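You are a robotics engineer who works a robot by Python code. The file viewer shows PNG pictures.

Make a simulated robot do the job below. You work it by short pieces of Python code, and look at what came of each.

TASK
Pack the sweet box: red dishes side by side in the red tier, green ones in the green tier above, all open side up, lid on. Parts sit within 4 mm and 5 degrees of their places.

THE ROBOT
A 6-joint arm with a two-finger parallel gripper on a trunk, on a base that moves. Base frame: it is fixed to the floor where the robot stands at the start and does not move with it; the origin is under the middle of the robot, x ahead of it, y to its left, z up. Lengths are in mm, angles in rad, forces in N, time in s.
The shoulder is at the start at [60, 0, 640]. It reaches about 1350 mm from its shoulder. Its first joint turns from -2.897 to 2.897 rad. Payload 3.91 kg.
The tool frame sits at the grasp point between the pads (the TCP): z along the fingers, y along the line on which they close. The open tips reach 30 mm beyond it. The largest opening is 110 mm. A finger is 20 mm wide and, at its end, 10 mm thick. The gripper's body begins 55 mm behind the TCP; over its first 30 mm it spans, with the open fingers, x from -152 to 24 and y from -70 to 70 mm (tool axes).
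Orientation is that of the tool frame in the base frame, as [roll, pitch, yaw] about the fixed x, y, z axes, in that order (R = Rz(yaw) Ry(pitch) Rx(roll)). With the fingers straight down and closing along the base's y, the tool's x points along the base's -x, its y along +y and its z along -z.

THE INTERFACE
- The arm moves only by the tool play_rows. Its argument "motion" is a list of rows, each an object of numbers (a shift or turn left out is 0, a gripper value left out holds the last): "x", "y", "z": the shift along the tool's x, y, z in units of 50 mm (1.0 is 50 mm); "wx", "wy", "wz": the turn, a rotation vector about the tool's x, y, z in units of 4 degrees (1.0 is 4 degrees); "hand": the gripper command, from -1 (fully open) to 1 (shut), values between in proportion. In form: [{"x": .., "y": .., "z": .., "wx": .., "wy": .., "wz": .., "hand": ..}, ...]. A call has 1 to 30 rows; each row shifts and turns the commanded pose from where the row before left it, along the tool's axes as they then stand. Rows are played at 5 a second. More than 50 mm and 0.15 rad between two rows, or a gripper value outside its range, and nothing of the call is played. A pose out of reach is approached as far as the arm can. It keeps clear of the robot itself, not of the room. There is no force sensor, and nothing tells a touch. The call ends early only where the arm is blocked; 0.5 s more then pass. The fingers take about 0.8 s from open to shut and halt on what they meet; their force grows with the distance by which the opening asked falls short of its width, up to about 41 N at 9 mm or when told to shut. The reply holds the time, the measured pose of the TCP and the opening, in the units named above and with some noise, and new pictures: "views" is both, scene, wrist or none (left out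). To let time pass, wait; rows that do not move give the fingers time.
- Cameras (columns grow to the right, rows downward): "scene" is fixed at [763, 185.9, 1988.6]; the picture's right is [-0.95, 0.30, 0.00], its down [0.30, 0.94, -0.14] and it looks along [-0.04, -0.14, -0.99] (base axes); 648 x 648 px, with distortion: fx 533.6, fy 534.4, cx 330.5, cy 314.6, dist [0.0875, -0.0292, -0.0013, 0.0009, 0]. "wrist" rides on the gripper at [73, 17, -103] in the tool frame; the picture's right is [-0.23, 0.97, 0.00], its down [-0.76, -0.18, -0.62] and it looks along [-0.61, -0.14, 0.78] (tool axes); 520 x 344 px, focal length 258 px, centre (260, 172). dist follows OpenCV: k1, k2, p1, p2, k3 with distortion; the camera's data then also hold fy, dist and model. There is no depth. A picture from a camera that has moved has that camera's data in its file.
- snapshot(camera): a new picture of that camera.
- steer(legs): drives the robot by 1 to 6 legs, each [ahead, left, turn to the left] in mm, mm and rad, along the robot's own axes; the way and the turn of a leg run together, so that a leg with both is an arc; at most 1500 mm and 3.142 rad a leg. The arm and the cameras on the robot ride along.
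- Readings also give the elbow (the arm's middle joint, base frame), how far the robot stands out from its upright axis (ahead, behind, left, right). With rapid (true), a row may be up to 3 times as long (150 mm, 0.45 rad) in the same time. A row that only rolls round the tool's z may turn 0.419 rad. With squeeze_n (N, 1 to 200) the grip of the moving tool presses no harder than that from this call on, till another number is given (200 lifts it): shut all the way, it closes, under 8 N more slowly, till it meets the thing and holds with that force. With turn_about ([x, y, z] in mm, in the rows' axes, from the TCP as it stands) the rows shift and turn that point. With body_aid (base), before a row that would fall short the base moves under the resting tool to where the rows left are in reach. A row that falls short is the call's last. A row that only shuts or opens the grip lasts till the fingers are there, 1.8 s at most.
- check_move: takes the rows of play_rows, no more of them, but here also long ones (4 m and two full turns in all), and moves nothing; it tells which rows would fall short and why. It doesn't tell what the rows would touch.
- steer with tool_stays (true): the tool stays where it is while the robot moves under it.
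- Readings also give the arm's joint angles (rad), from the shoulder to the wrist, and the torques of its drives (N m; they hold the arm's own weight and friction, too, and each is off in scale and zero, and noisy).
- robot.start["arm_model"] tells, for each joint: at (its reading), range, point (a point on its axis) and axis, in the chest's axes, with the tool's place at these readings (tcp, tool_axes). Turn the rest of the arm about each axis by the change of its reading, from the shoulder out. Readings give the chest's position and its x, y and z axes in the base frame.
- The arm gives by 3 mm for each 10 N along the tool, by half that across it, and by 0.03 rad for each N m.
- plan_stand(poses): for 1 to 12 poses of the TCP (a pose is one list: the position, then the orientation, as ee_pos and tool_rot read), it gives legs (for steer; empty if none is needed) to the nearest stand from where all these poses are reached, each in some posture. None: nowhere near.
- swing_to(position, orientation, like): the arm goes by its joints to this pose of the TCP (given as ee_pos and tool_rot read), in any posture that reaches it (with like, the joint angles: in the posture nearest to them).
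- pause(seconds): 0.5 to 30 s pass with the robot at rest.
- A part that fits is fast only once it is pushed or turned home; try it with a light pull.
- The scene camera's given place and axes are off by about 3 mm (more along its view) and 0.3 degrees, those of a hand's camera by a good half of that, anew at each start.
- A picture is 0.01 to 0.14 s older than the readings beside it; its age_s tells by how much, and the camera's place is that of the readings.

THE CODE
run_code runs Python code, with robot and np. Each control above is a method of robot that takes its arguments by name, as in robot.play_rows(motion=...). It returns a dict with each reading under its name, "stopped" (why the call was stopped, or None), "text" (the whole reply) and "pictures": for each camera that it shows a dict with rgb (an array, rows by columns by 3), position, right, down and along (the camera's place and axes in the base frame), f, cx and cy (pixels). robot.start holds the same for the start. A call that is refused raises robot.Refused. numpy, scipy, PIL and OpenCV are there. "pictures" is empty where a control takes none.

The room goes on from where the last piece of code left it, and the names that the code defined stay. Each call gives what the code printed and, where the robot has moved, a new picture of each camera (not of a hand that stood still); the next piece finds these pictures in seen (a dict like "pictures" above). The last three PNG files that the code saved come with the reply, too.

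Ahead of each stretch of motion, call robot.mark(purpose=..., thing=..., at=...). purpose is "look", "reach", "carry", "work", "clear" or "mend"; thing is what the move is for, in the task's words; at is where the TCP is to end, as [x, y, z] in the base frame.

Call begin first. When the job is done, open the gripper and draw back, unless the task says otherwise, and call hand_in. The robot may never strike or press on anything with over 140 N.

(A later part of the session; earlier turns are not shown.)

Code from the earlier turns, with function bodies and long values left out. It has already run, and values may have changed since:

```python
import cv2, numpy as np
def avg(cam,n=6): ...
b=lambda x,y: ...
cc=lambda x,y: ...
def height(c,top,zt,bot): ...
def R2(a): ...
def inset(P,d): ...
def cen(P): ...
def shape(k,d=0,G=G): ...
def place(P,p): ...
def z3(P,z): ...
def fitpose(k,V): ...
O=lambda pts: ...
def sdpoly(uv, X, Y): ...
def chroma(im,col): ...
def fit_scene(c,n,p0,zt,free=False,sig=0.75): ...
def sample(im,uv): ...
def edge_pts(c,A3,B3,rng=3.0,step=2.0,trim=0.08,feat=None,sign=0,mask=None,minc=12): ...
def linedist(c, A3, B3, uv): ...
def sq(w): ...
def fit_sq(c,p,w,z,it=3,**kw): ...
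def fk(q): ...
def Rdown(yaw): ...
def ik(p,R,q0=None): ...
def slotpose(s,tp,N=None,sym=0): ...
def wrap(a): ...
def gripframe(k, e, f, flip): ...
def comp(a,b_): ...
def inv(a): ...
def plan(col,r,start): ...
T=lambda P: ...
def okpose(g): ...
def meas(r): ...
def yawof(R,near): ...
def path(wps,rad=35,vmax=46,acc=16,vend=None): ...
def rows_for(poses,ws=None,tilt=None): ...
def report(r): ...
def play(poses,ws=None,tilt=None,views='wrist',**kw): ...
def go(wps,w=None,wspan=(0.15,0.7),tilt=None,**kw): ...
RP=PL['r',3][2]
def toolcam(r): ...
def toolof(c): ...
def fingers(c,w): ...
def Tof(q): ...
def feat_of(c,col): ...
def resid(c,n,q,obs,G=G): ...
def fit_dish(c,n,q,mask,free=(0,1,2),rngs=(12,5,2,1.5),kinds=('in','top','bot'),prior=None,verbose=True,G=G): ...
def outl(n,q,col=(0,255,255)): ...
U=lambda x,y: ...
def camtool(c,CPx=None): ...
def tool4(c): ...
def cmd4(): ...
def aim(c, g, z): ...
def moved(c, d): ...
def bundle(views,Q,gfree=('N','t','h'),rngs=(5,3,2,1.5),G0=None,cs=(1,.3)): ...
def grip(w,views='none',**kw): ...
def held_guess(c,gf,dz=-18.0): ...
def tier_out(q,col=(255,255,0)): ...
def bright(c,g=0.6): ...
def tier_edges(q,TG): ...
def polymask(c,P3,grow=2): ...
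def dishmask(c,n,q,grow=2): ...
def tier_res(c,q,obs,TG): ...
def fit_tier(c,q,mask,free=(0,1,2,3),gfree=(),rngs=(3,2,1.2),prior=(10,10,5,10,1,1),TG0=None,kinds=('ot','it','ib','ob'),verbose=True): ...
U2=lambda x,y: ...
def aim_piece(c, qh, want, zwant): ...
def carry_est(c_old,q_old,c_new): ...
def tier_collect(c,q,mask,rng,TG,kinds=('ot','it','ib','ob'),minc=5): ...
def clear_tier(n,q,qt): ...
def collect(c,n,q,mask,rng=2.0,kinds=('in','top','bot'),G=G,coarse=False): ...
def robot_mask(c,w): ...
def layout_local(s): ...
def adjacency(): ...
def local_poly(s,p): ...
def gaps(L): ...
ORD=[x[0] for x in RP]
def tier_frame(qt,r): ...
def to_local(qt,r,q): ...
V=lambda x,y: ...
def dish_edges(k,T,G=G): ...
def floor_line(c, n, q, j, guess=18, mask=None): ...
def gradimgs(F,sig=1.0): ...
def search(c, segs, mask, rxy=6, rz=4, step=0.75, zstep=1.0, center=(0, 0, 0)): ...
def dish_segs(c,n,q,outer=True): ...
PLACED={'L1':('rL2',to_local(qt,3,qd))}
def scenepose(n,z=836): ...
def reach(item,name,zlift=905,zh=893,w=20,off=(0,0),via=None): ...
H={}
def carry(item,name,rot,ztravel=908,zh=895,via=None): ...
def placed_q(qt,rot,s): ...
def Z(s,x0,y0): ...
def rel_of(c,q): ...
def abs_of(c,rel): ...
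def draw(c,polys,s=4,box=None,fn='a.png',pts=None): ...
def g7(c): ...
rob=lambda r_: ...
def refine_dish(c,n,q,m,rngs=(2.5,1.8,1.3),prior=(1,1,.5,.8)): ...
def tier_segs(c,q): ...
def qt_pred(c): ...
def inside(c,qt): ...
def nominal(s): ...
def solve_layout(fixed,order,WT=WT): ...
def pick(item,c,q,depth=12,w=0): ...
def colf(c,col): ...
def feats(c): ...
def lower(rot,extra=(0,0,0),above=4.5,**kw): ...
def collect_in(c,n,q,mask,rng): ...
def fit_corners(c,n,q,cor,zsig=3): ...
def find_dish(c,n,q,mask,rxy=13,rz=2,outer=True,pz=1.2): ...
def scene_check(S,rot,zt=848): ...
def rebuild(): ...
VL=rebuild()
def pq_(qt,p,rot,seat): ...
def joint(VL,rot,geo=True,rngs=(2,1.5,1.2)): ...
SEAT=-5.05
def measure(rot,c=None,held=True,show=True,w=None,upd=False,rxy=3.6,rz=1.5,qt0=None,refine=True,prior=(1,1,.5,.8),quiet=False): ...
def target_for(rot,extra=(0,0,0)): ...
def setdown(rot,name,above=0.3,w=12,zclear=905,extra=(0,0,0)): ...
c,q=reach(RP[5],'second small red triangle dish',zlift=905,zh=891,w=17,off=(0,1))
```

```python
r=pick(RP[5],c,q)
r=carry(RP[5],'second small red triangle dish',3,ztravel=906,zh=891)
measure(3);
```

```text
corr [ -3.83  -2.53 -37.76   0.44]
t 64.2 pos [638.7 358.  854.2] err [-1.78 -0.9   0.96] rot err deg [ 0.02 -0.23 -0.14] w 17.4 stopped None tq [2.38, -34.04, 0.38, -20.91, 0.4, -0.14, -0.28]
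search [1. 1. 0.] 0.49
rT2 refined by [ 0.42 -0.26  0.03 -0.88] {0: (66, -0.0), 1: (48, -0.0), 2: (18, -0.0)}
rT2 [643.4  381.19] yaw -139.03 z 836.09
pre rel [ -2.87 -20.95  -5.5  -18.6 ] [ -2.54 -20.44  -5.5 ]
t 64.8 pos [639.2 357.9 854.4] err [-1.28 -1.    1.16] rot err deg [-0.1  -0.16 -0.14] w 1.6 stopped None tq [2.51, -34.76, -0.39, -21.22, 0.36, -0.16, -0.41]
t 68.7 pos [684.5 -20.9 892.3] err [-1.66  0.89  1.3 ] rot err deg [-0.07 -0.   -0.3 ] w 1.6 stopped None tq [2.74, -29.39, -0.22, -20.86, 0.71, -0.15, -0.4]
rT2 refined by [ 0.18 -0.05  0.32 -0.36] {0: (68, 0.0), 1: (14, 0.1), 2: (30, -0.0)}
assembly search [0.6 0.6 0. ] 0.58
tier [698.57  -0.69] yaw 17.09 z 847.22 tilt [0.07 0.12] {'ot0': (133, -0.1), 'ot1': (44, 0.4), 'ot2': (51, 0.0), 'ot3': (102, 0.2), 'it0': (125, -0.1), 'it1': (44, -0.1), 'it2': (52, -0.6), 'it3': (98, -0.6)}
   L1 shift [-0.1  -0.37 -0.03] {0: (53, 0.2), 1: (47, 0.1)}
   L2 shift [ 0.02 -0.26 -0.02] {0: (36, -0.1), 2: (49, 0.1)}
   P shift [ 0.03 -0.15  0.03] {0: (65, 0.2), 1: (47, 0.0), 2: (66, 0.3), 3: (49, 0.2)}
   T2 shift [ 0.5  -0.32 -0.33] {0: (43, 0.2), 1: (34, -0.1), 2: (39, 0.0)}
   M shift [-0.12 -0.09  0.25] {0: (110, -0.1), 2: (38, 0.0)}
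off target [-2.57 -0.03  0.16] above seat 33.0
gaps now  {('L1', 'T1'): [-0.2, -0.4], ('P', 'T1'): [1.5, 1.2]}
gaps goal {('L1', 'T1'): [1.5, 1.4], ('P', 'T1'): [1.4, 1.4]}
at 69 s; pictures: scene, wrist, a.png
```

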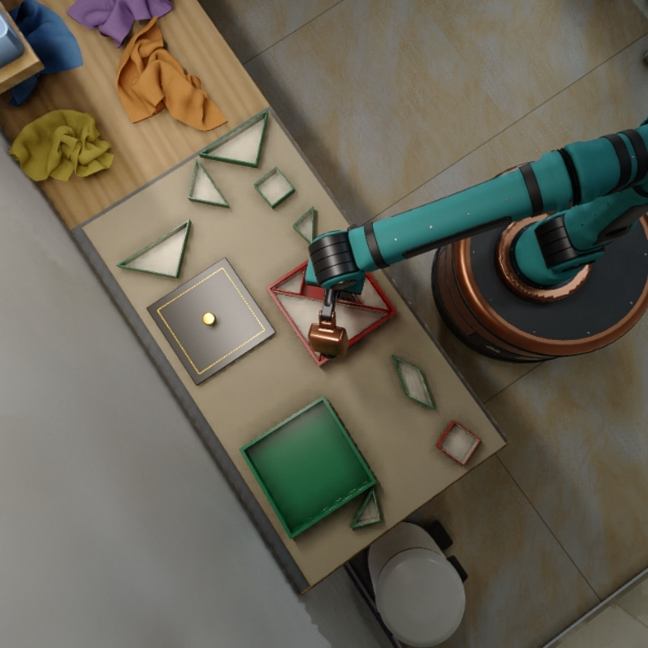

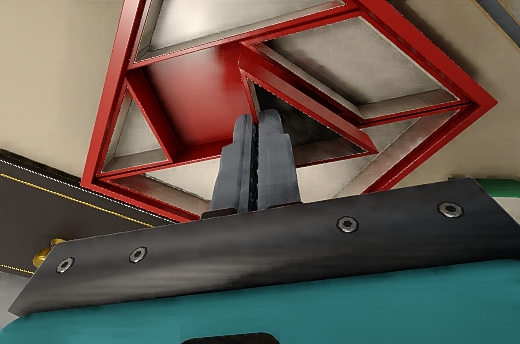

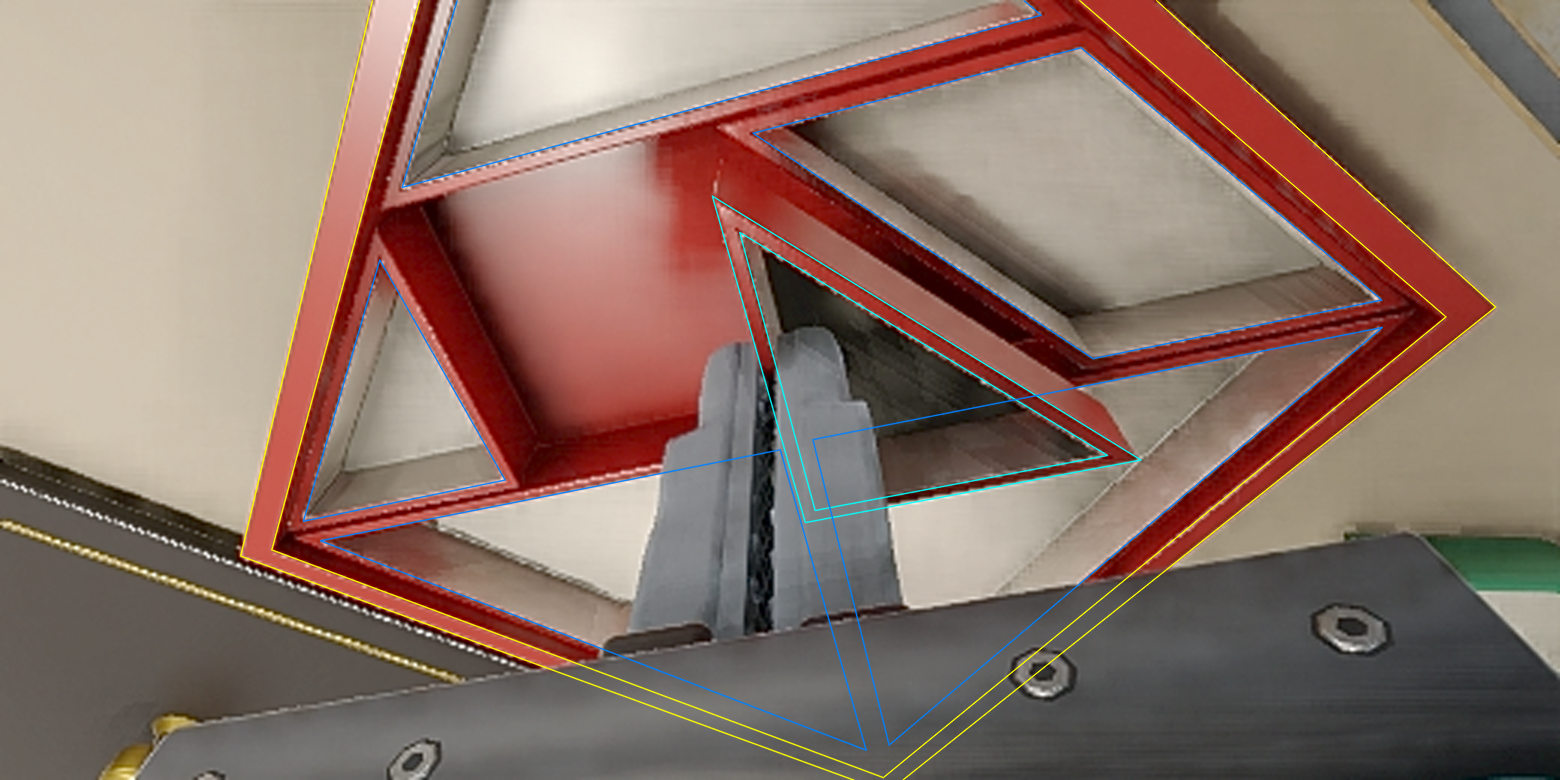

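```python
measure(3,H['c'],show=False,upd=True)
lower(3,(1.5,0.8,0),above=6.5,upd=True);
```

```text
rT2 refined by [ 0.01  0.03  0.02 -0.04] {0: (68, -0.0), 1: (14, 0.1), 2: (30, -0.0)}
assembly search [0.6 0.6 0. ] 0.58
tier [698.57  -0.69] yaw 17.09 z 847.22 tilt [0.07 0.12] {'ot0': (133, -0.1), 'ot1': (44, 0.4), 'ot2': (51, 0.0), 'ot3': (102, 0.2), 'it0': (125, -0.1), 'it1': (44, -0.1), 'it2': (52, -0.6), 'it3': (98, -0.6)}
   L1 shift [-0.1  -0.37 -0.03] {0: (53, 0.2), 1: (47, 0.1)}
   L2 shift [ 0.02 -0.26 -0.02] {0: (36, -0.1), 2: (49, 0.1)}
   P shift [ 0.03 -0.15  0.03] {0: (65, 0.2), 1: (47, 0.0), 2: (66, 0.3), 3: (49, 0.2)}
   T2 shift [ 0.5  -0.32 -0.33] {0: (43, 0.2), 1: (34, -0.1), 2: (39, 0.0)}
   M shift [-0.12 -0.09  0.25] {0: (110, -0.1), 2: (38, 0.0)}
off target [-2.59 -0.02  0.18] above seat 33.0
gaps now  {('L1', 'T1'): [-0.2, -0.5], ('P', 'T1'): [1.5, 1.2]}
gaps goal {('L1', 'T1'): [1.5, 1.4], ('P', 'T1'): [1.4, 1.4]}
move [  1.95  -3.72 -26.46  -0.18]
t 69.9 pos [686.6 -25.9 865.1] err [-1.51 -0.38  0.56] rot err deg [-0.07 -0.   -0.12] w 1.6 stopped None tq [2.35, -29.33, -1.18, -20.8, 0.78, -0.16, -0.31]
rT2 refined by [-0.09 -0.15 -0.03  0.34] {0: (15, -0.0), 1: (12, 0.1), 2: (14, 0.1)}
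assembly search [ 0.  -0.6  0. ] 0.55
tier [697.96  -1.79] yaw 17.04 z 847.28 tilt [0.04 0.09] {'ot0': (154, -0.2), 'ot1': (19, 0.6), 'ot2': (20, 0.3), 'ot3': (110, 0.2), 'it0': (150, -0.1), 'it1': (20, -0.1), 'it2': (25, -0.4), 'it3': (100, -0.5)}
   L1 shift [ 0.08 -0.3  -0.01] {0: (26, 0.1), 1: (55, 0.2)}
   L2 shift [ 0.1  -0.25 -0.1 ] {0: (12, -0.1), 2: (33, 0.1)}
   P shift [ 0.05 -0.08 -0.11] {0: (71, 0.1), 1: (55, 0.1), 2: (10, 0.2), 3: (56, 0.1)}
   T2 shift [ 0.27 -0.31 -0.32] {0: (45, 0.2), 1: (38, -0.0), 2: (42, 0.1)}
   M shift [ 0.05 -0.    0.22] {0: (127, 0.0), 1: (10, 0.0), 2: (53, 0.1)}
off target [2.04 0.33 0.2 ] above seat 5.9
gaps now  {('L1', 'T1'): [2.8, 2.5], ('P', 'T1'): [1.8, 1.5]}
gaps goal {('L1', 'T1'): [1.4, 1.4], ('P', 'T1'): [1.3, 1.3]}
at 70 s; pictures: scene, wrist, a.png
```

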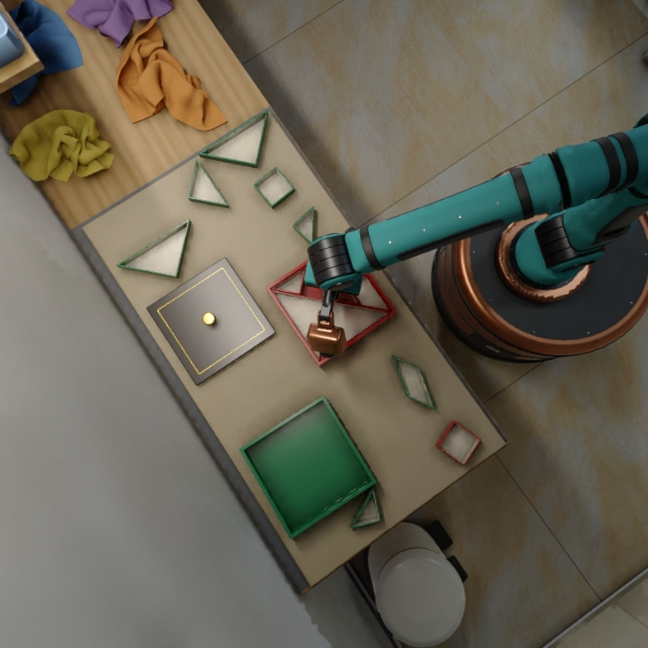

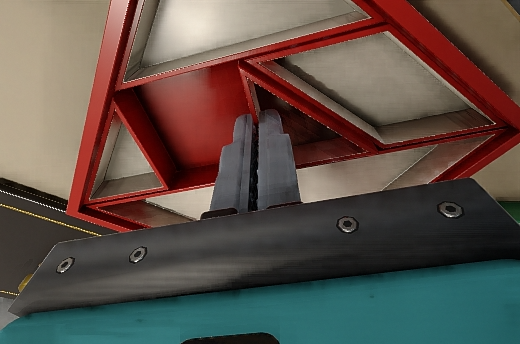

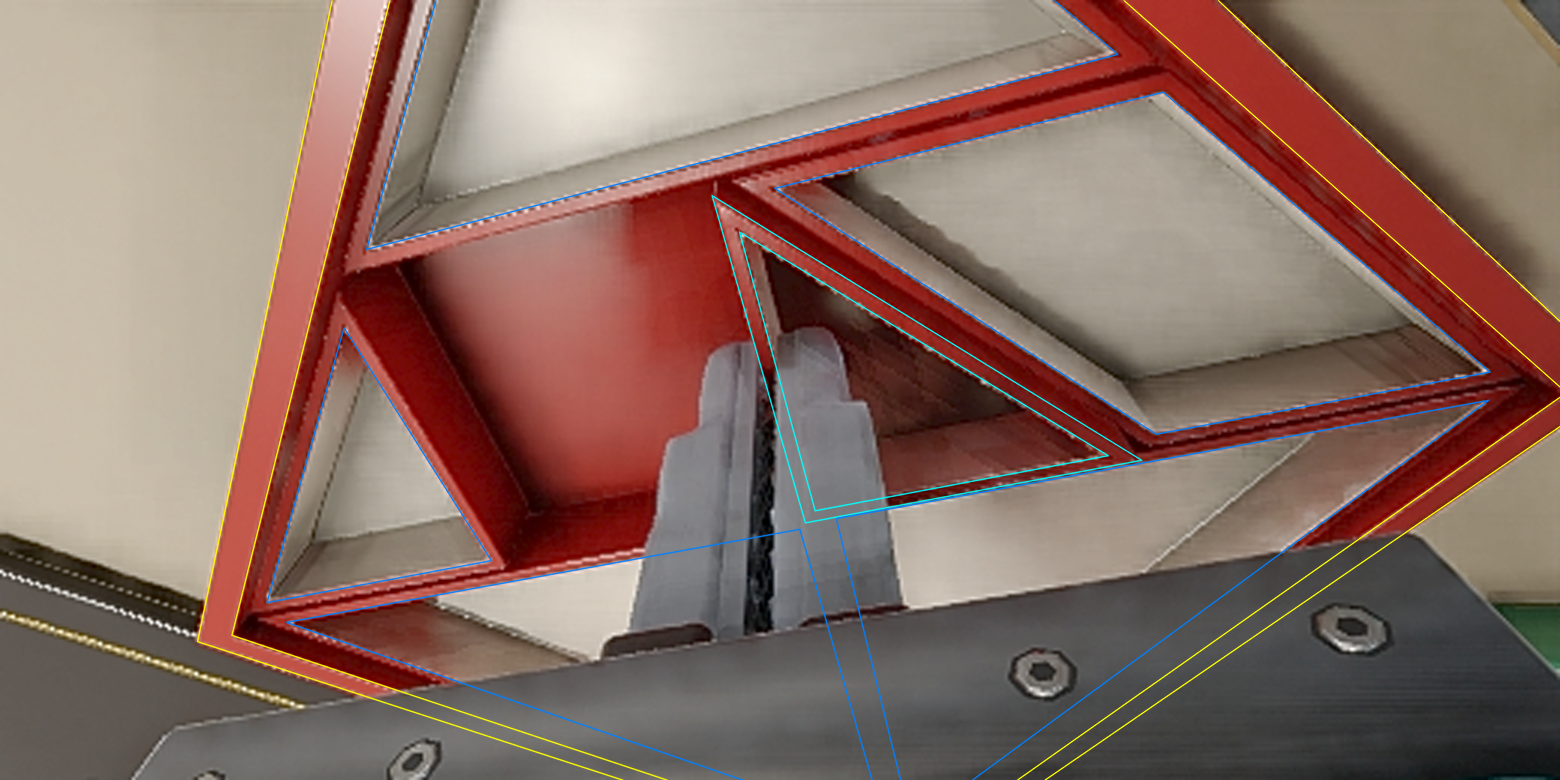

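```python
setdown(3,'second small red triangle dish',above=0.5,extra=(-1.2,-0.5,0))
Lx=solve_layout({k:v[1] for k,v in PLACED.items()},ORD); print({k:v.round(1).tolist() for k,v in gaps(Lx).items()},(Lx['Q']-nominal('Q'))*[1,1,57.3])
```

```text
move [-1.78  2.79 -5.4  -0.2 ]
t 70.8 pos [685.4 -22.7 860.4] err [-0.93  0.02  1.26] rot err deg [-0.07 -0.    0.08] w 1.6 stopped None tq [2.94, -28.63, 0.1, -19.95, 0.55, -0.12, -0.31]
t 71.4 pos [685.4 -22.6 860.1] err [-0.93  0.12  0.96] rot err deg [0.09 0.05 0.08] w 11.8 stopped None tq [2.23, -29.42, -0.76, -21.12, 0.53, 0.0, -0.42]
rT2 refined by [-0.09 -0.53 -0.19  0.76] {0: (17, 0.1), 1: (20, 0.1), 2: (8, -0.1)}
assembly search [0.  0.6 0. ] 0.54
tier [698.11  -1.12] yaw 17.09 z 847.51 tilt [0.05 0.23] {'ot0': (165, -0.1), 'ot1': (16, 0.4), 'ot2': (19, 0.3), 'ot3': (109, 0.2), 'it0': (157, 0.0), 'it1': (17, -0.1), 'it2': (21, -0.5), 'it3': (105, -0.6)}
   L1 shift [ 0.07 -0.23 -0.09] {0: (23, 0.0), 1: (89, 0.1)}
   L2 shift [ 0.2  -0.09 -0.05] {0: (9, -0.2), 1: (9, -0.1), 2: (30, 0.1)}
   P shift [-0.02 -0.08 -0.09] {0: (73, 0.0), 1: (57, 0.0), 2: (3, 0.2), 3: (58, 0.0)}
   T2 shift [ 0.14 -0.25 -0.29] {0: (45, 0.1), 1: (39, 0.0), 2: (42, 0.1)}
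   M shift [0.06 0.01 0.14] {0: (132, 0.0), 1: (8, 0.1), 2: (54, 0.0)}
off target [-0.78 -0.23  0.02] above seat 1.1
gaps now  {('L1', 'T1'): [1.0, 0.9], ('P', 'T1'): [1.1, 1.0]}
gaps goal {('L1', 'T1'): [1.4, 1.3], ('P', 'T1'): [1.3, 1.3]}
from nominal [ 0.18 -0.54 -0.1 ]
{('L1', 'wall0'): [2.1, 1.6], ('L1', 'P'): [1.4, 1.3], ('L1', 'T1'): [1.1, 1.1], ('L1', 'L2'): [3.1, 2.8], ('L2', 'wall0'): [1.5, 1.3], ('L2', 'T2'): [1.7, 1.7], ('L2', 'Q'): [1.7, 1.7], ('P', 'wall0'): [1.9, 1.7], ('P', 'M'): [1.4, 1.2], ('P', 'T1'): [1.0, 1.0], ('M', 'Q'): [1.7, 1.8], ('M', 'wall1'): [1.8, 1.9], ('M', 'wall2'): [1.2, 1.2], ('T1', 'Q'): [2.0, 1.9], ('T2', 'wall0'): [1.2, 1.2], ('T2', 'Q'): [2.1, 2.1]} [ 0.11 -0.03 -0.03]
at 71 s; pictures: scene, wrist, a.png
```

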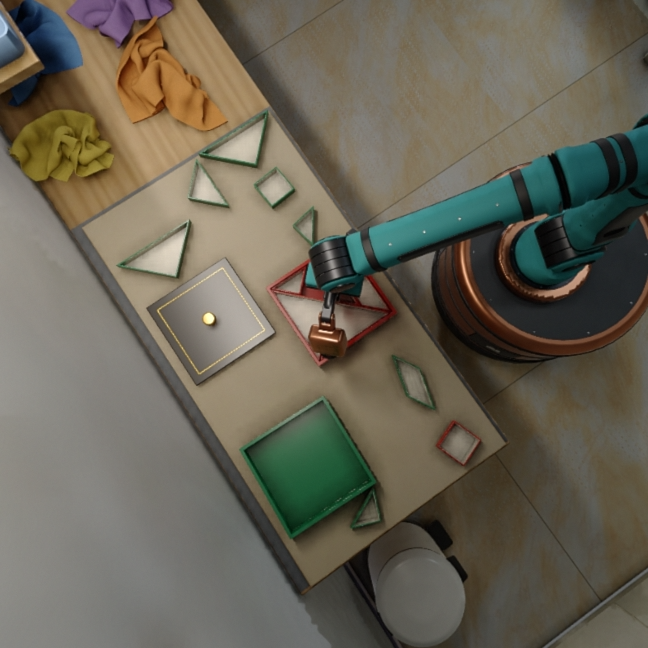

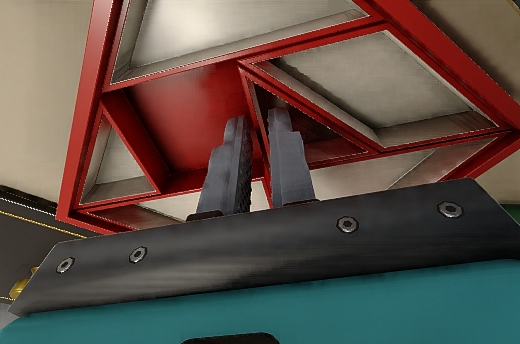

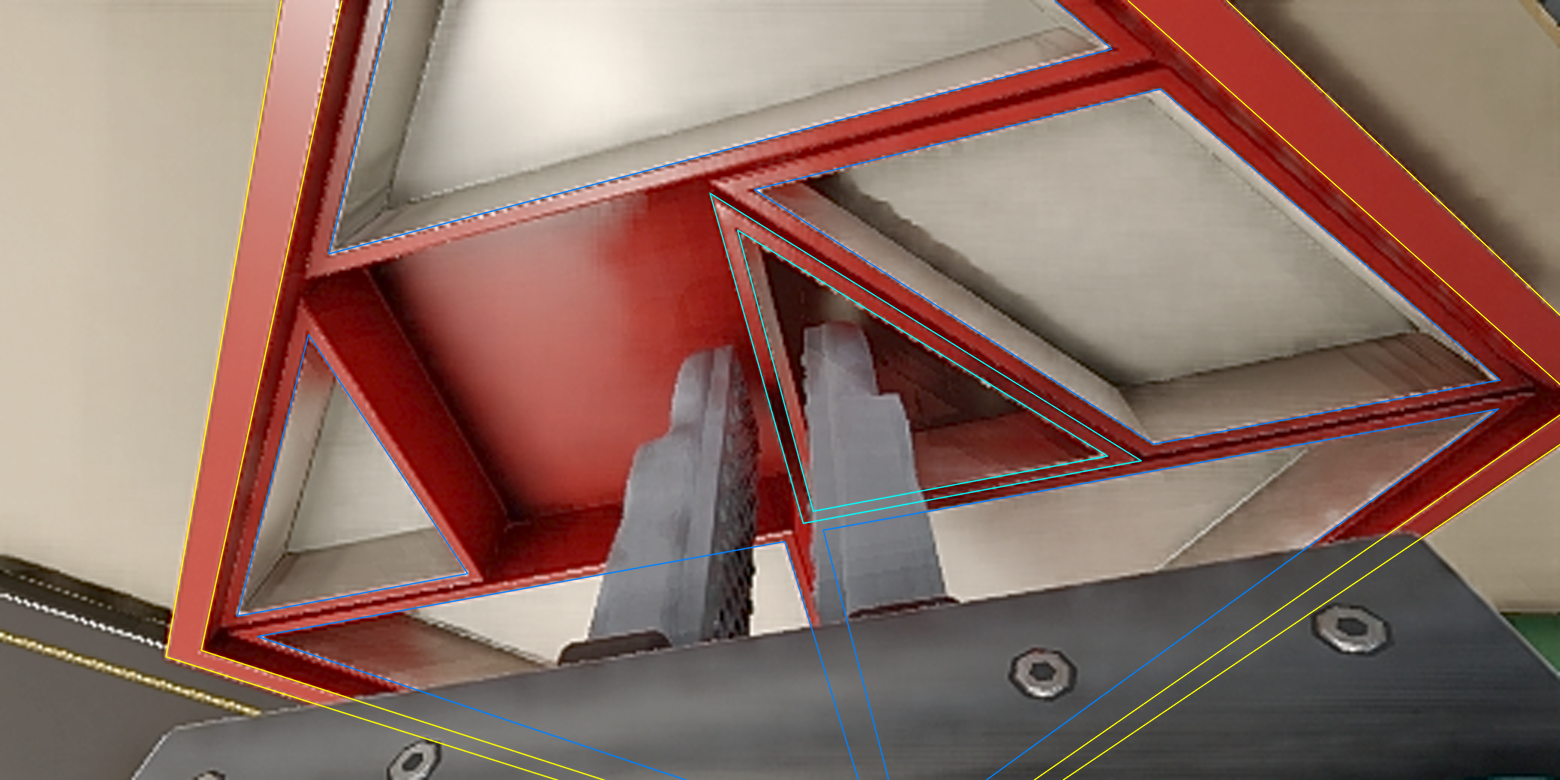

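```python
c,q=reach(RP[6],'red square dish',zlift=905,zh=890,w=26,off=(-3,0))
```

```text
t 75.5 pos [535.  367.7 891.1] err [-0.62  0.33  1.1 ] rot err deg [-0.07 -0.05 -0.38] w 25.7 stopped None tq [2.87, -26.65, -0.63, -21.23, 0.49, -0.17, -0.34]
search [ 0. -3.  0.] 0.56
rQ refined by [-0.4   0.2   0.69 -0.26] {0: (20, -0.1), 1: (34, 0.1), 2: (51, -0.1), 3: (22, 0.1)}
rQ [535.22 364.57] yaw 127.14 z 835.74
vs scene [-3.4 -2.8] 0.6925145398114497
at 76 s; pictures: scene, wrist, a.png
```

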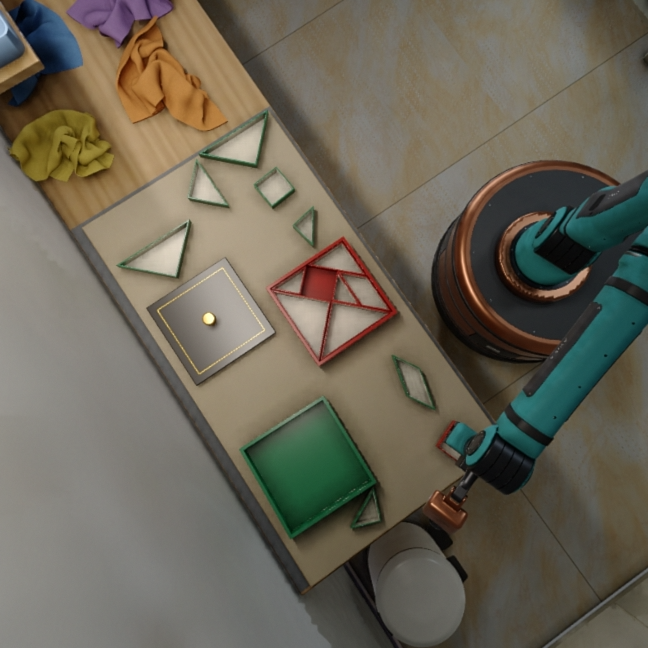

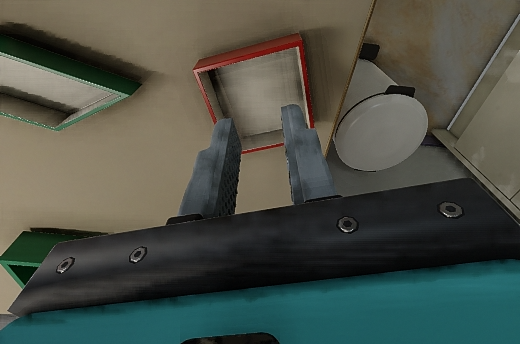

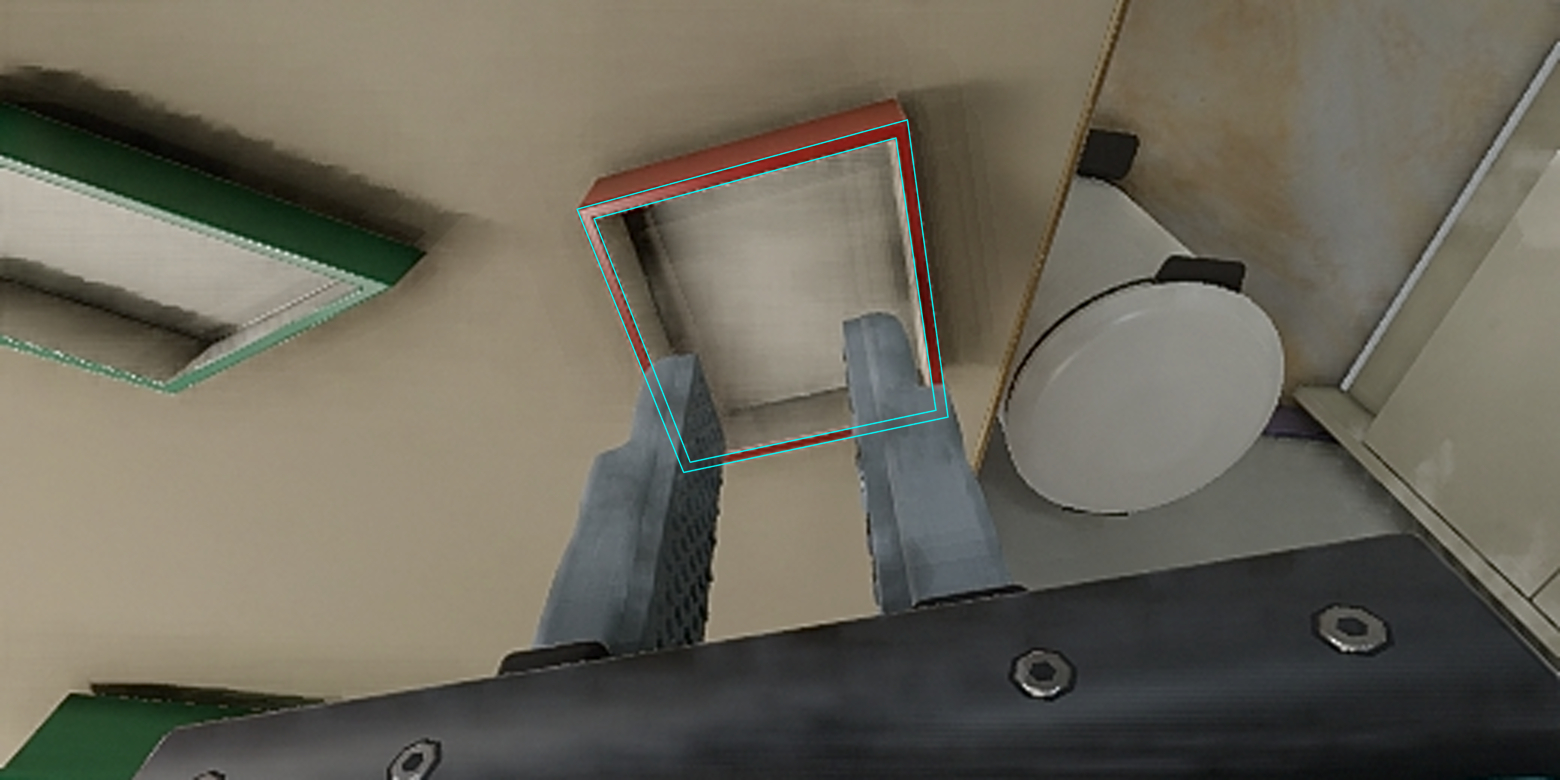

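```python
r=pick(RP[6],c,q,depth=15,w=47)
c=avg('wrist',2)[0]; qh,ob=refine_dish(c,'rQ',abs_of(c,H['rel']),robot_mask(c,r['width']),prior=(2,2,2,1.5)); print(rel_of(c,qh))
draw(bright(c,.7),outl('rQ',qh),6,(140,0,400,220),'a.png');
```

```text
corr [ -1.05  -1.38 -41.21   0.93]
t 76.8 pos [533.4 366.9 849.3] err [-1.18  0.91  0.51] rot err deg [-0.23 -0.03 -0.04] w 25.7 stopped None tq [2.71, -26.37, -0.11, -20.3, 0.57, -0.26, -0.3]
search [-2. -1.  0.] 0.53
rQ refined by [ 0.12  0.14 -0.09 -0.63] {0: (24, -0.2), 1: (17, 0.2), 2: (65, -0.0), 3: (16, 0.2)}
rQ [533.34 363.71] yaw 127.05 z 835.11
pre rel [ -0.28   1.19  -1.58 -15.22] [ 0.    0.   -1.57]
t 82.0 pos [533.9 366.8 849. ] err [-0.68  0.81  0.21] rot err deg [-0.21  0.13 -0.04] w 41.5 stopped None tq [2.78, -26.19, 0.04, -20.96, 0.61, -0.2, -0.38]
rQ refined by [ 0.12 -0.37 -0.25  0.34] {0: (44, -0.0), 1: (8, 0.2), 2: (65, -0.0), 3: (11, 0.2)}
[ -0.15   0.16  -1.58 -14.87]
at 82 s; pictures: scene, wrist, a.png
```

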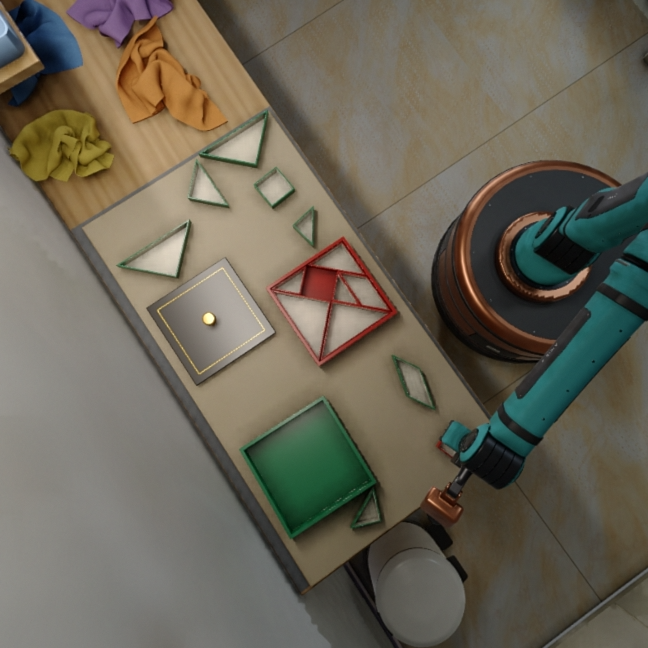

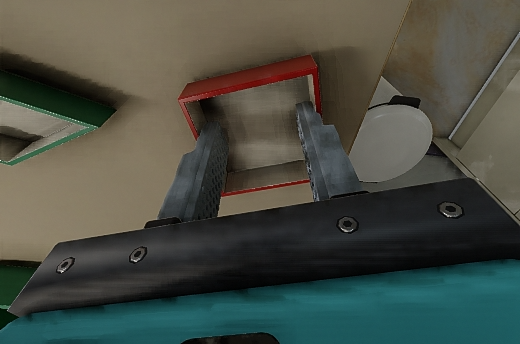

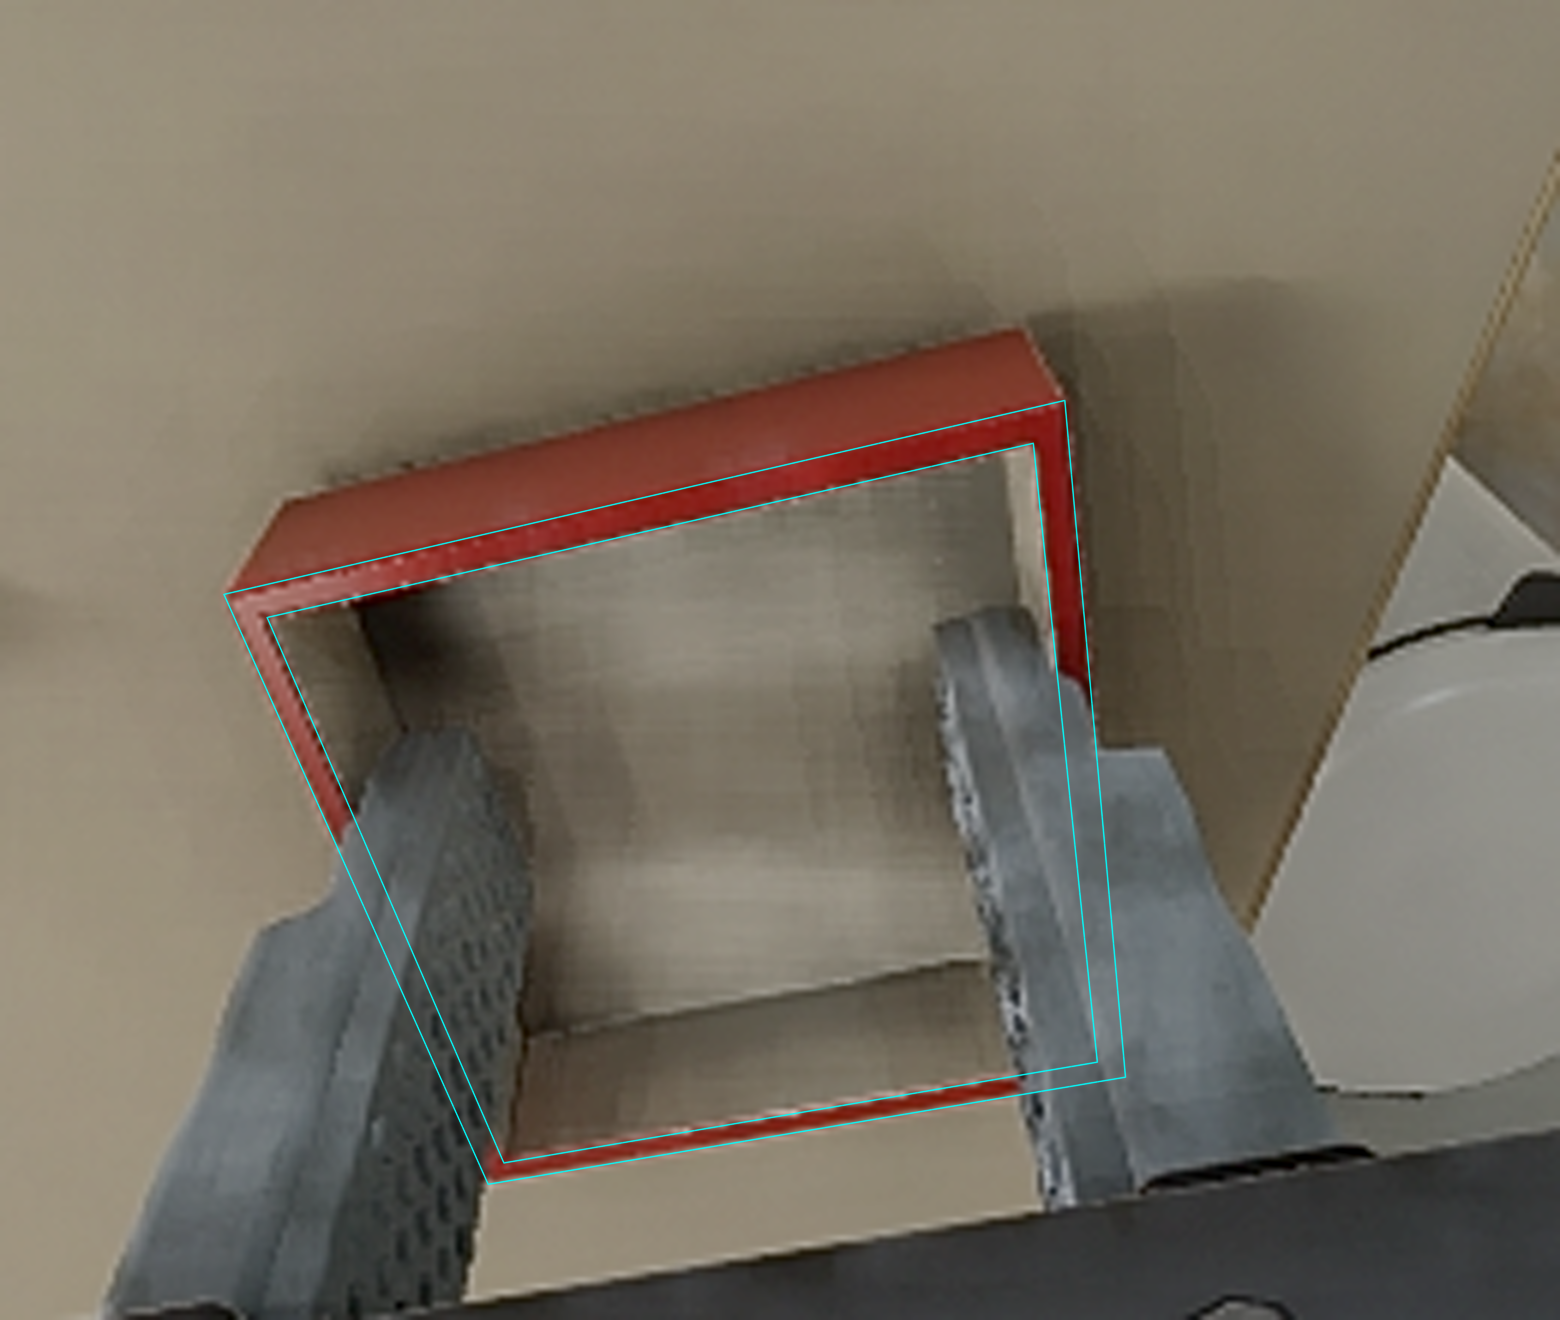

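```python
H['rel']=rel_of(c,qh); c4=cmd4()
robot.mark(purpose='carry',thing='red square dish',at=[712.0,-46.0,856.0])
r=go([(c4[0],c4[1],c4[2]+22,c4[3])],vmax=14,acc=8)
c=r['pictures']['wrist']; q0=abs_of(c,H['rel']); qh,ob=refine_dish(c,'rQ',q0,robot_mask(c,r['width']),prior=(2,2,2,1.5))
assert len(ob)>=3 and np.abs(qh[[0,1,3]]-q0[[0,1,3]]).max()<1.5
r=carry(RP[6],'red square dish',3,ztravel=905,zh=887)
measure(3);
```

```text
t 83.2 pos [533.6 366.3 872. ] err [-0.98  0.31  1.21] rot err deg [-0.3   0.06 -0.04] w 41.5 stopped None tq [2.86, -26.52, -0.47, -21.44, 0.52, -0.08, -0.38]
rQ refined by [ 0.03 -0.02  0.03 -0.06] {0: (44, -0.0), 1: (8, 0.3), 2: (65, -0.1), 3: (11, 0.2)}
t 87.3 pos [713.3 -43.9 889. ] err [-0.29  1.87  2.  ] rot err deg [-0.12 -0.23 -0.09] w 41.5 stopped None tq [2.27, -31.29, -0.21, -21.15, 0.62, -0.16, -0.3]
rQ refined by [0.14 0.18 0.09 0.11] {0: (44, -0.0), 1: (7, 0.3), 2: (64, -0.1), 3: (11, 0.2)}
assembly search [ 0.   -1.2  -0.75] 0.52
tier [697.84  -2.53] yaw 17.04 z 846.87 tilt [-0.04  0.12] {'ot0': (138, -0.1), 'ot1': (8, 0.3), 'ot2': (29, 0.0), 'ot3': (45, -0.1), 'it0': (131, 0.0), 'it1': (5, -0.3), 'it2': (37, -0.6), 'it3': (64, 0.1)}
   L1 shift [ 0.07 -0.16 -0.1 ] {0: (47, 0.0), 1: (86, 0.1)}
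   L2 shift [-0.   -0.09 -0.02] {0: (4, -0.4)}
   P shift [ 0.11 -0.07  0.06] {0: (56, 0.2), 1: (55, 0.1), 2: (64, 0.2), 3: (48, 0.0)}
   T2 shift [ 0.22 -0.07 -0.19] {0: (41, 0.0), 1: (12, -0.1)}
   M shift [-0.11 -0.09  0.11] {0: (116, -0.1), 2: (7, -0.1)}
   T1 shift [-0.3   0.31 -0.04] {0: (37, 0.0), 2: (17, 0.2)}
off target [-2.22  0.54 -0.17] above seat 33.3
gaps now  {('L2', 'Q'): [-0.4, -0.2], ('M', 'Q'): [3.5, 3.8], ('T1', 'Q'): [0.7, 0.8], ('T2', 'Q'): [3.3, 3.3]}
gaps goal {('L2', 'Q'): [1.7, 1.6], ('M', 'Q'): [1.6, 1.8], ('T1', 'Q'): [2.0, 1.9], ('T2', 'Q'): [2.2, 2.1]}
at 87 s; pictures: scene, wrist, a.png
```

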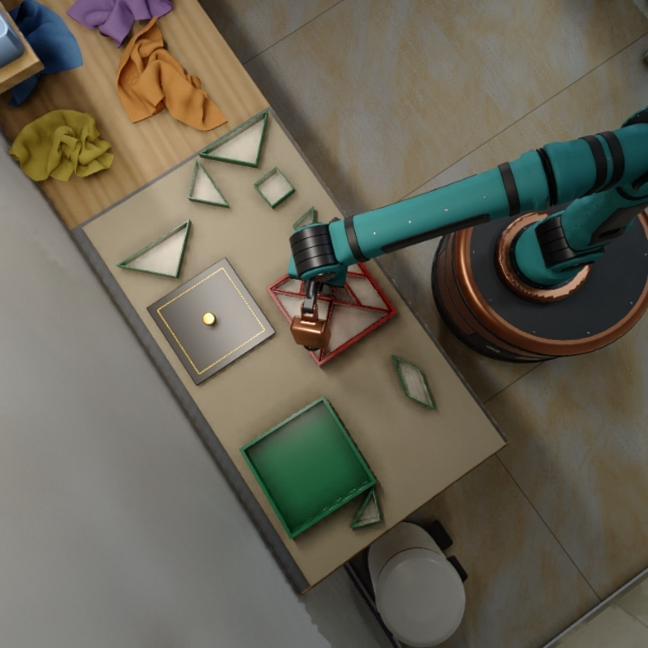

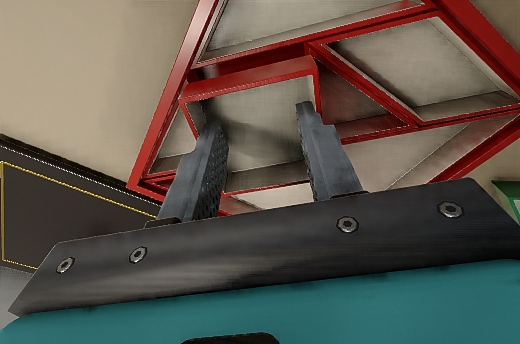

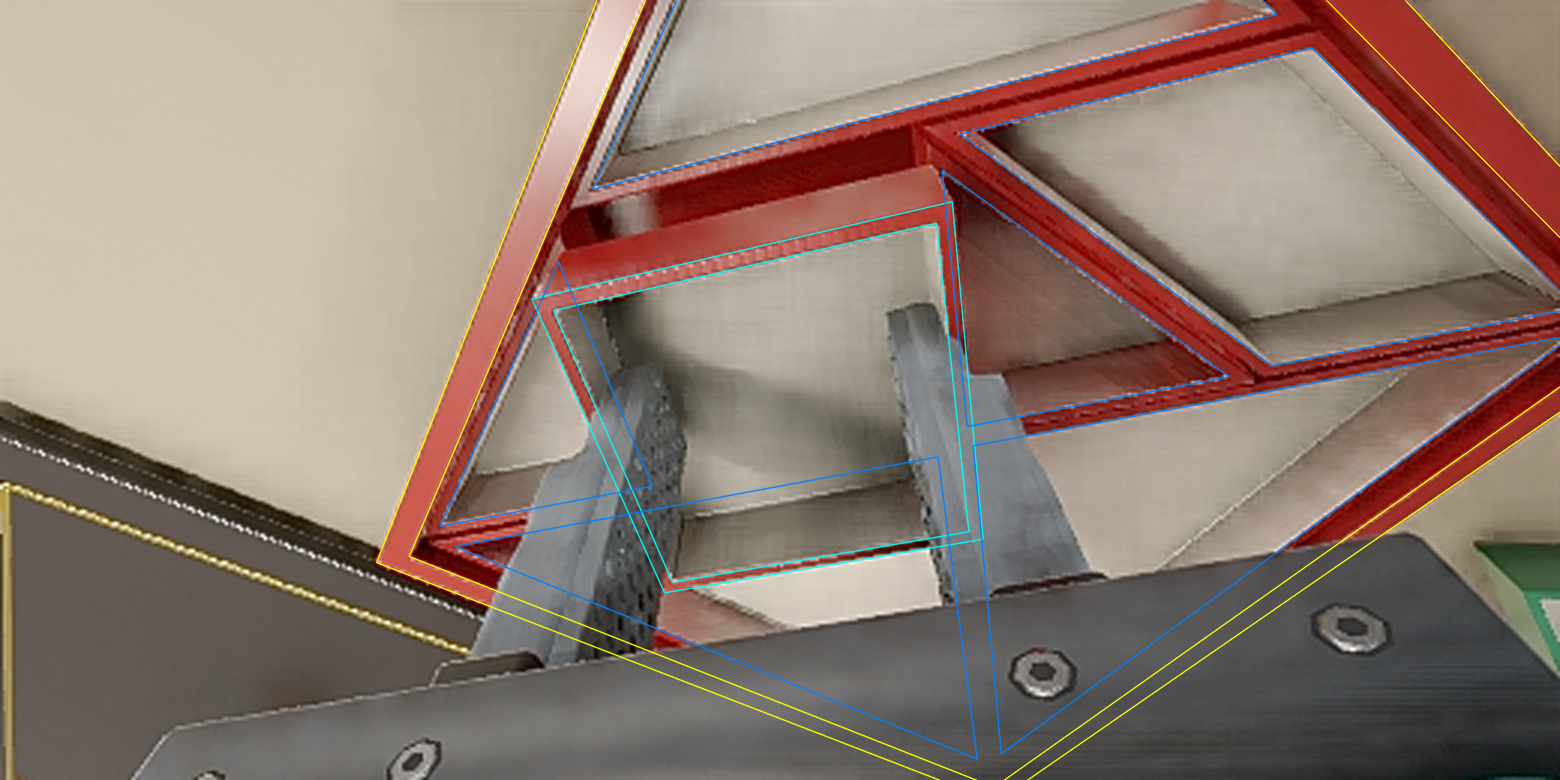

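```python
lower(3,(0,0,0),above=15);
```

```text
move [  0.13  -2.29 -18.35   0.17]
t 88.3 pos [713.  -48.1 870.4] err [-0.72 -0.05  1.75] rot err deg [-0.12 -0.23 -0.25] w 41.5 stopped None tq [3.4, -31.92, -0.55, -21.03, 0.74, -0.04, -0.33]
rQ refined by [-0.09 -0.03 -0.02  0.19] {0: (43, -0.0), 1: (7, 0.1), 2: (61, -0.1), 3: (11, 0.1)}
assembly search [ 0.   0.  -1.5] 0.53
tier [697.86  -1.46] yaw 17.06 z 845.97 tilt [0.05 0.11] {'ot0': (132, -0.1), 'ot1': (7, 0.8), 'ot2': (15, 0.1), 'ot3': (26, -0.1), 'it0': (149, 0.0), 'it1': (4, -0.3), 'it2': (17, -0.5), 'it3': (49, 0.3)}
   L1 shift [ 0.16 -0.18 -0.05] {0: (21, -0.1), 1: (83, 0.0)}
   P shift [ 0.17 -0.06  0.03] {0: (36, 0.2), 1: (62, 0.0), 2: (68, 0.2), 3: (40, 0.1)}
   T2 shift [ 0.23 -0.12 -0.24] {0: (48, 0.0), 1: (8, -0.2)}
   M shift [ 0.04 -0.12  0.07] {0: (130, -0.0), 1: (8, 0.0), 2: (25, -0.1)}
   T1 shift [-0.28  0.27 -0.08] {0: (38, 0.0), 2: (20, 0.1)}
off target [ 0.44 -1.25 -0.2 ] above seat 14.6
gaps now  {('L2', 'Q'): [2.8, 3.0], ('M', 'Q'): [0.4, 0.8], ('T1', 'Q'): [1.3, 1.5], ('T2', 'Q'): [2.6, 2.7]}
gaps goal {('L2', 'Q'): [1.8, 1.7], ('M', 'Q'): [1.7, 1.9], ('T1', 'Q'): [2.0, 1.9], ('T2', 'Q'): [2.2, 2.0]}
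at 88 s; pictures: scene, wrist, a.png
```

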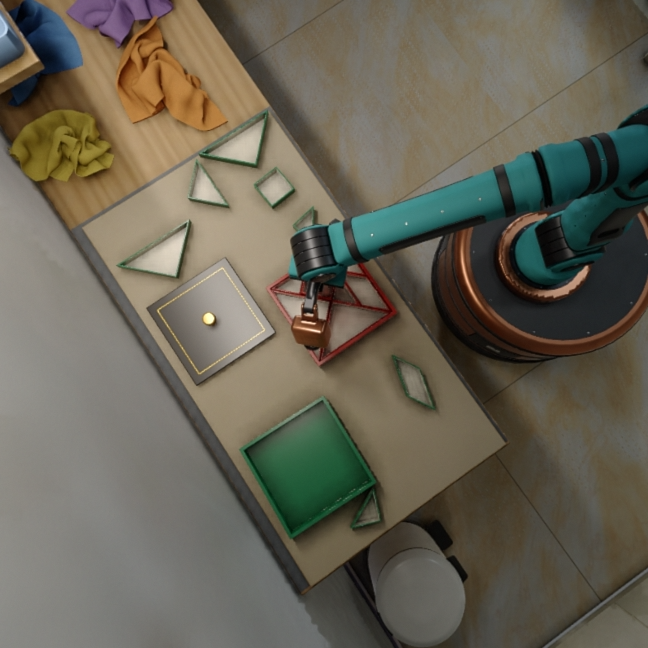

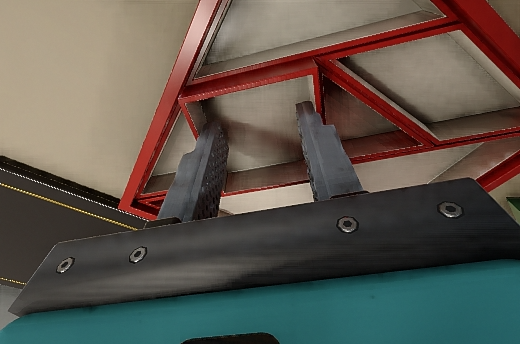

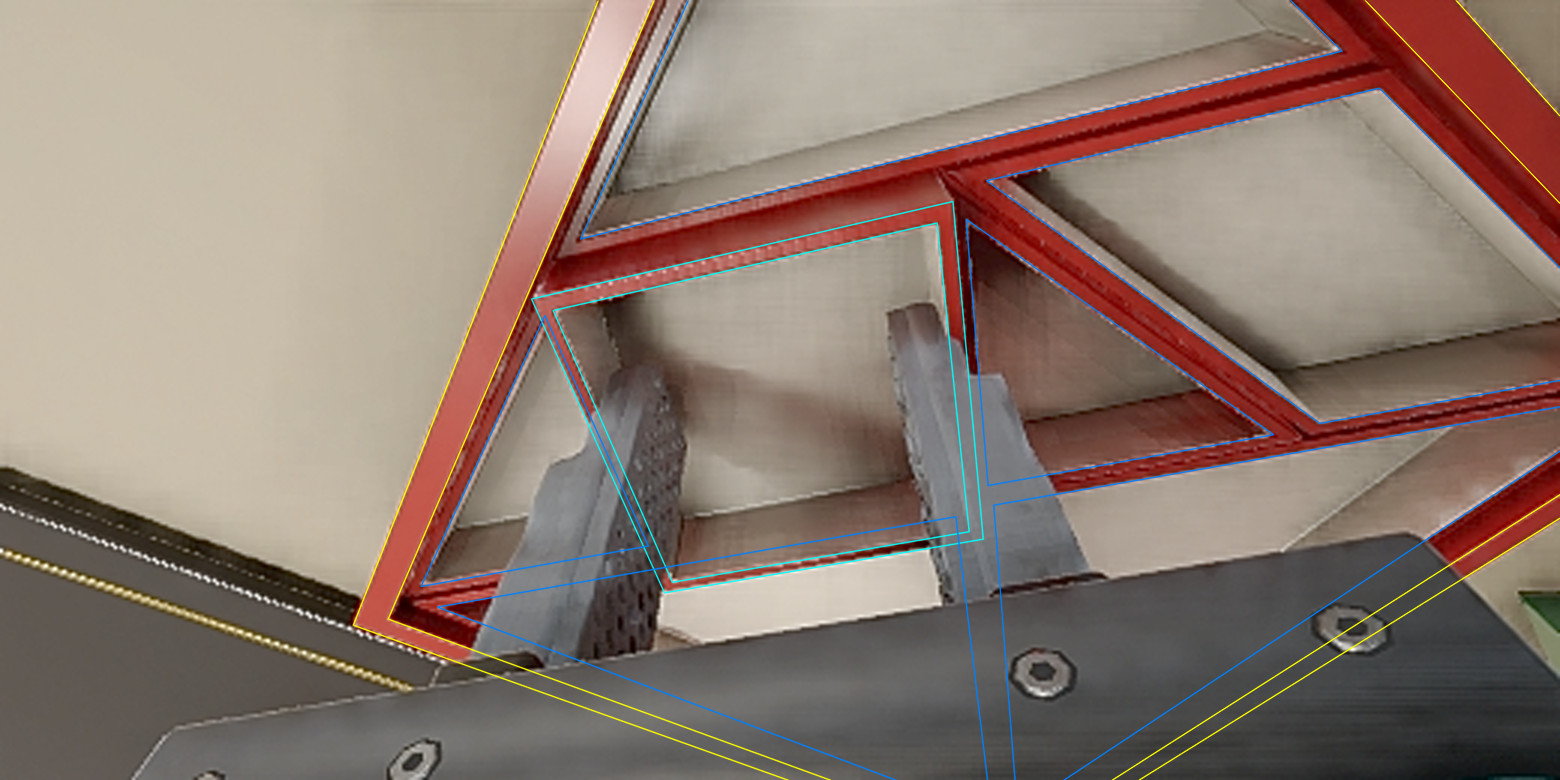

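```python
setdown(3,'red square dish',above=0.3,w=28,extra=(0.1,-0.3,0))
for k in PLACED: print(k,(PLACED[k][1]-nominal(k))*[1,1,57.3])
```

```text
move [  0.81   0.6  -14.29   0.2 ]
t 89.5 pos [711.8 -46.3 855.5] err [-2.73  1.15  1.14] rot err deg [-0.15 -0.16  0.06] w 41.5 stopped None tq [2.51, -30.41, 0.1, -19.95, 0.65, 0.09, -0.37]
t 90.2 pos [711.7 -46.1 855. ] err [-2.83  1.35  0.64] rot err deg [-0.19 -0.    0.06] w 28.0 stopped None tq [2.94, -31.52, -0.04, -21.18, 0.78, -0.09, -0.24]
rQ refined by [ 0.11 -0.23 -0.12  0.62] {0: (28, -0.2), 1: (16, 0.1), 2: (62, -0.0), 3: (16, 0.1)}
assembly search [ 1.2  -1.2   0.75] 0.48
tier [699.16  -2.23] yaw 17.05 z 848.15 tilt [-0.02  0.21] {'ot0': (150, -0.1), 'ot1': (4, 0.7), 'ot2': (6, 0.1), 'it0': (170, 0.0), 'it1': (5, -0.1), 'it2': (8, -0.7), 'it3': (30, 0.1)}
   L1 shift [ 0.23 -0.11 -0.  ] {0: (13, -0.1), 1: (91, 0.1)}
   L2 shift [ 0.12 -0.12  0.03] {2: (29, 0.0)}
   P shift [0.2  0.1  0.04] {0: (20, 0.1), 1: (67, 0.1), 2: (73, 0.2), 3: (32, -0.0)}
   T2 shift [ 0.25 -0.11 -0.23] {0: (51, 0.1), 1: (19, -0.1), 2: (18, 0.0)}
   M shift [0.1  0.   0.01] {0: (74, 0.0), 1: (13, 0.0), 2: (55, 0.1)}
   T1 shift [-0.19  0.44 -0.06] {0: (42, 0.1), 1: (13, 0.2), 2: (31, 0.2)}
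off target [-0.45 -0.51  0.19] above seat 0.0
gaps now  {('L2', 'Q'): [1.8, 1.6], ('M', 'Q'): [1.7, 1.6], ('T1', 'Q'): [1.3, 1.0], ('T2', 'Q'): [2.9, 2.5]}
gaps goal {('L2', 'Q'): [1.6, 1.6], ('M', 'Q'): [1.7, 1.8], ('T1', 'Q'): [1.9, 1.8], ('T2', 'Q'): [2.1, 2.0]}
from nominal [-0.19 -0.55  0.15]
L1 [ 0.22 -1.34 -0.16]
L2 [ 0.43  0.22 -0.05]
P [ 0.96  0.11 -0.1 ]
T2 [ 0.58  0.2  -0.1 ]
M [0.56 0.15 0.04]
T1 [ 0.09 -0.32 -0.11]
Q [-0.19 -0.55  0.15]
at 90 s; pictures: scene, wrist, a.png
```

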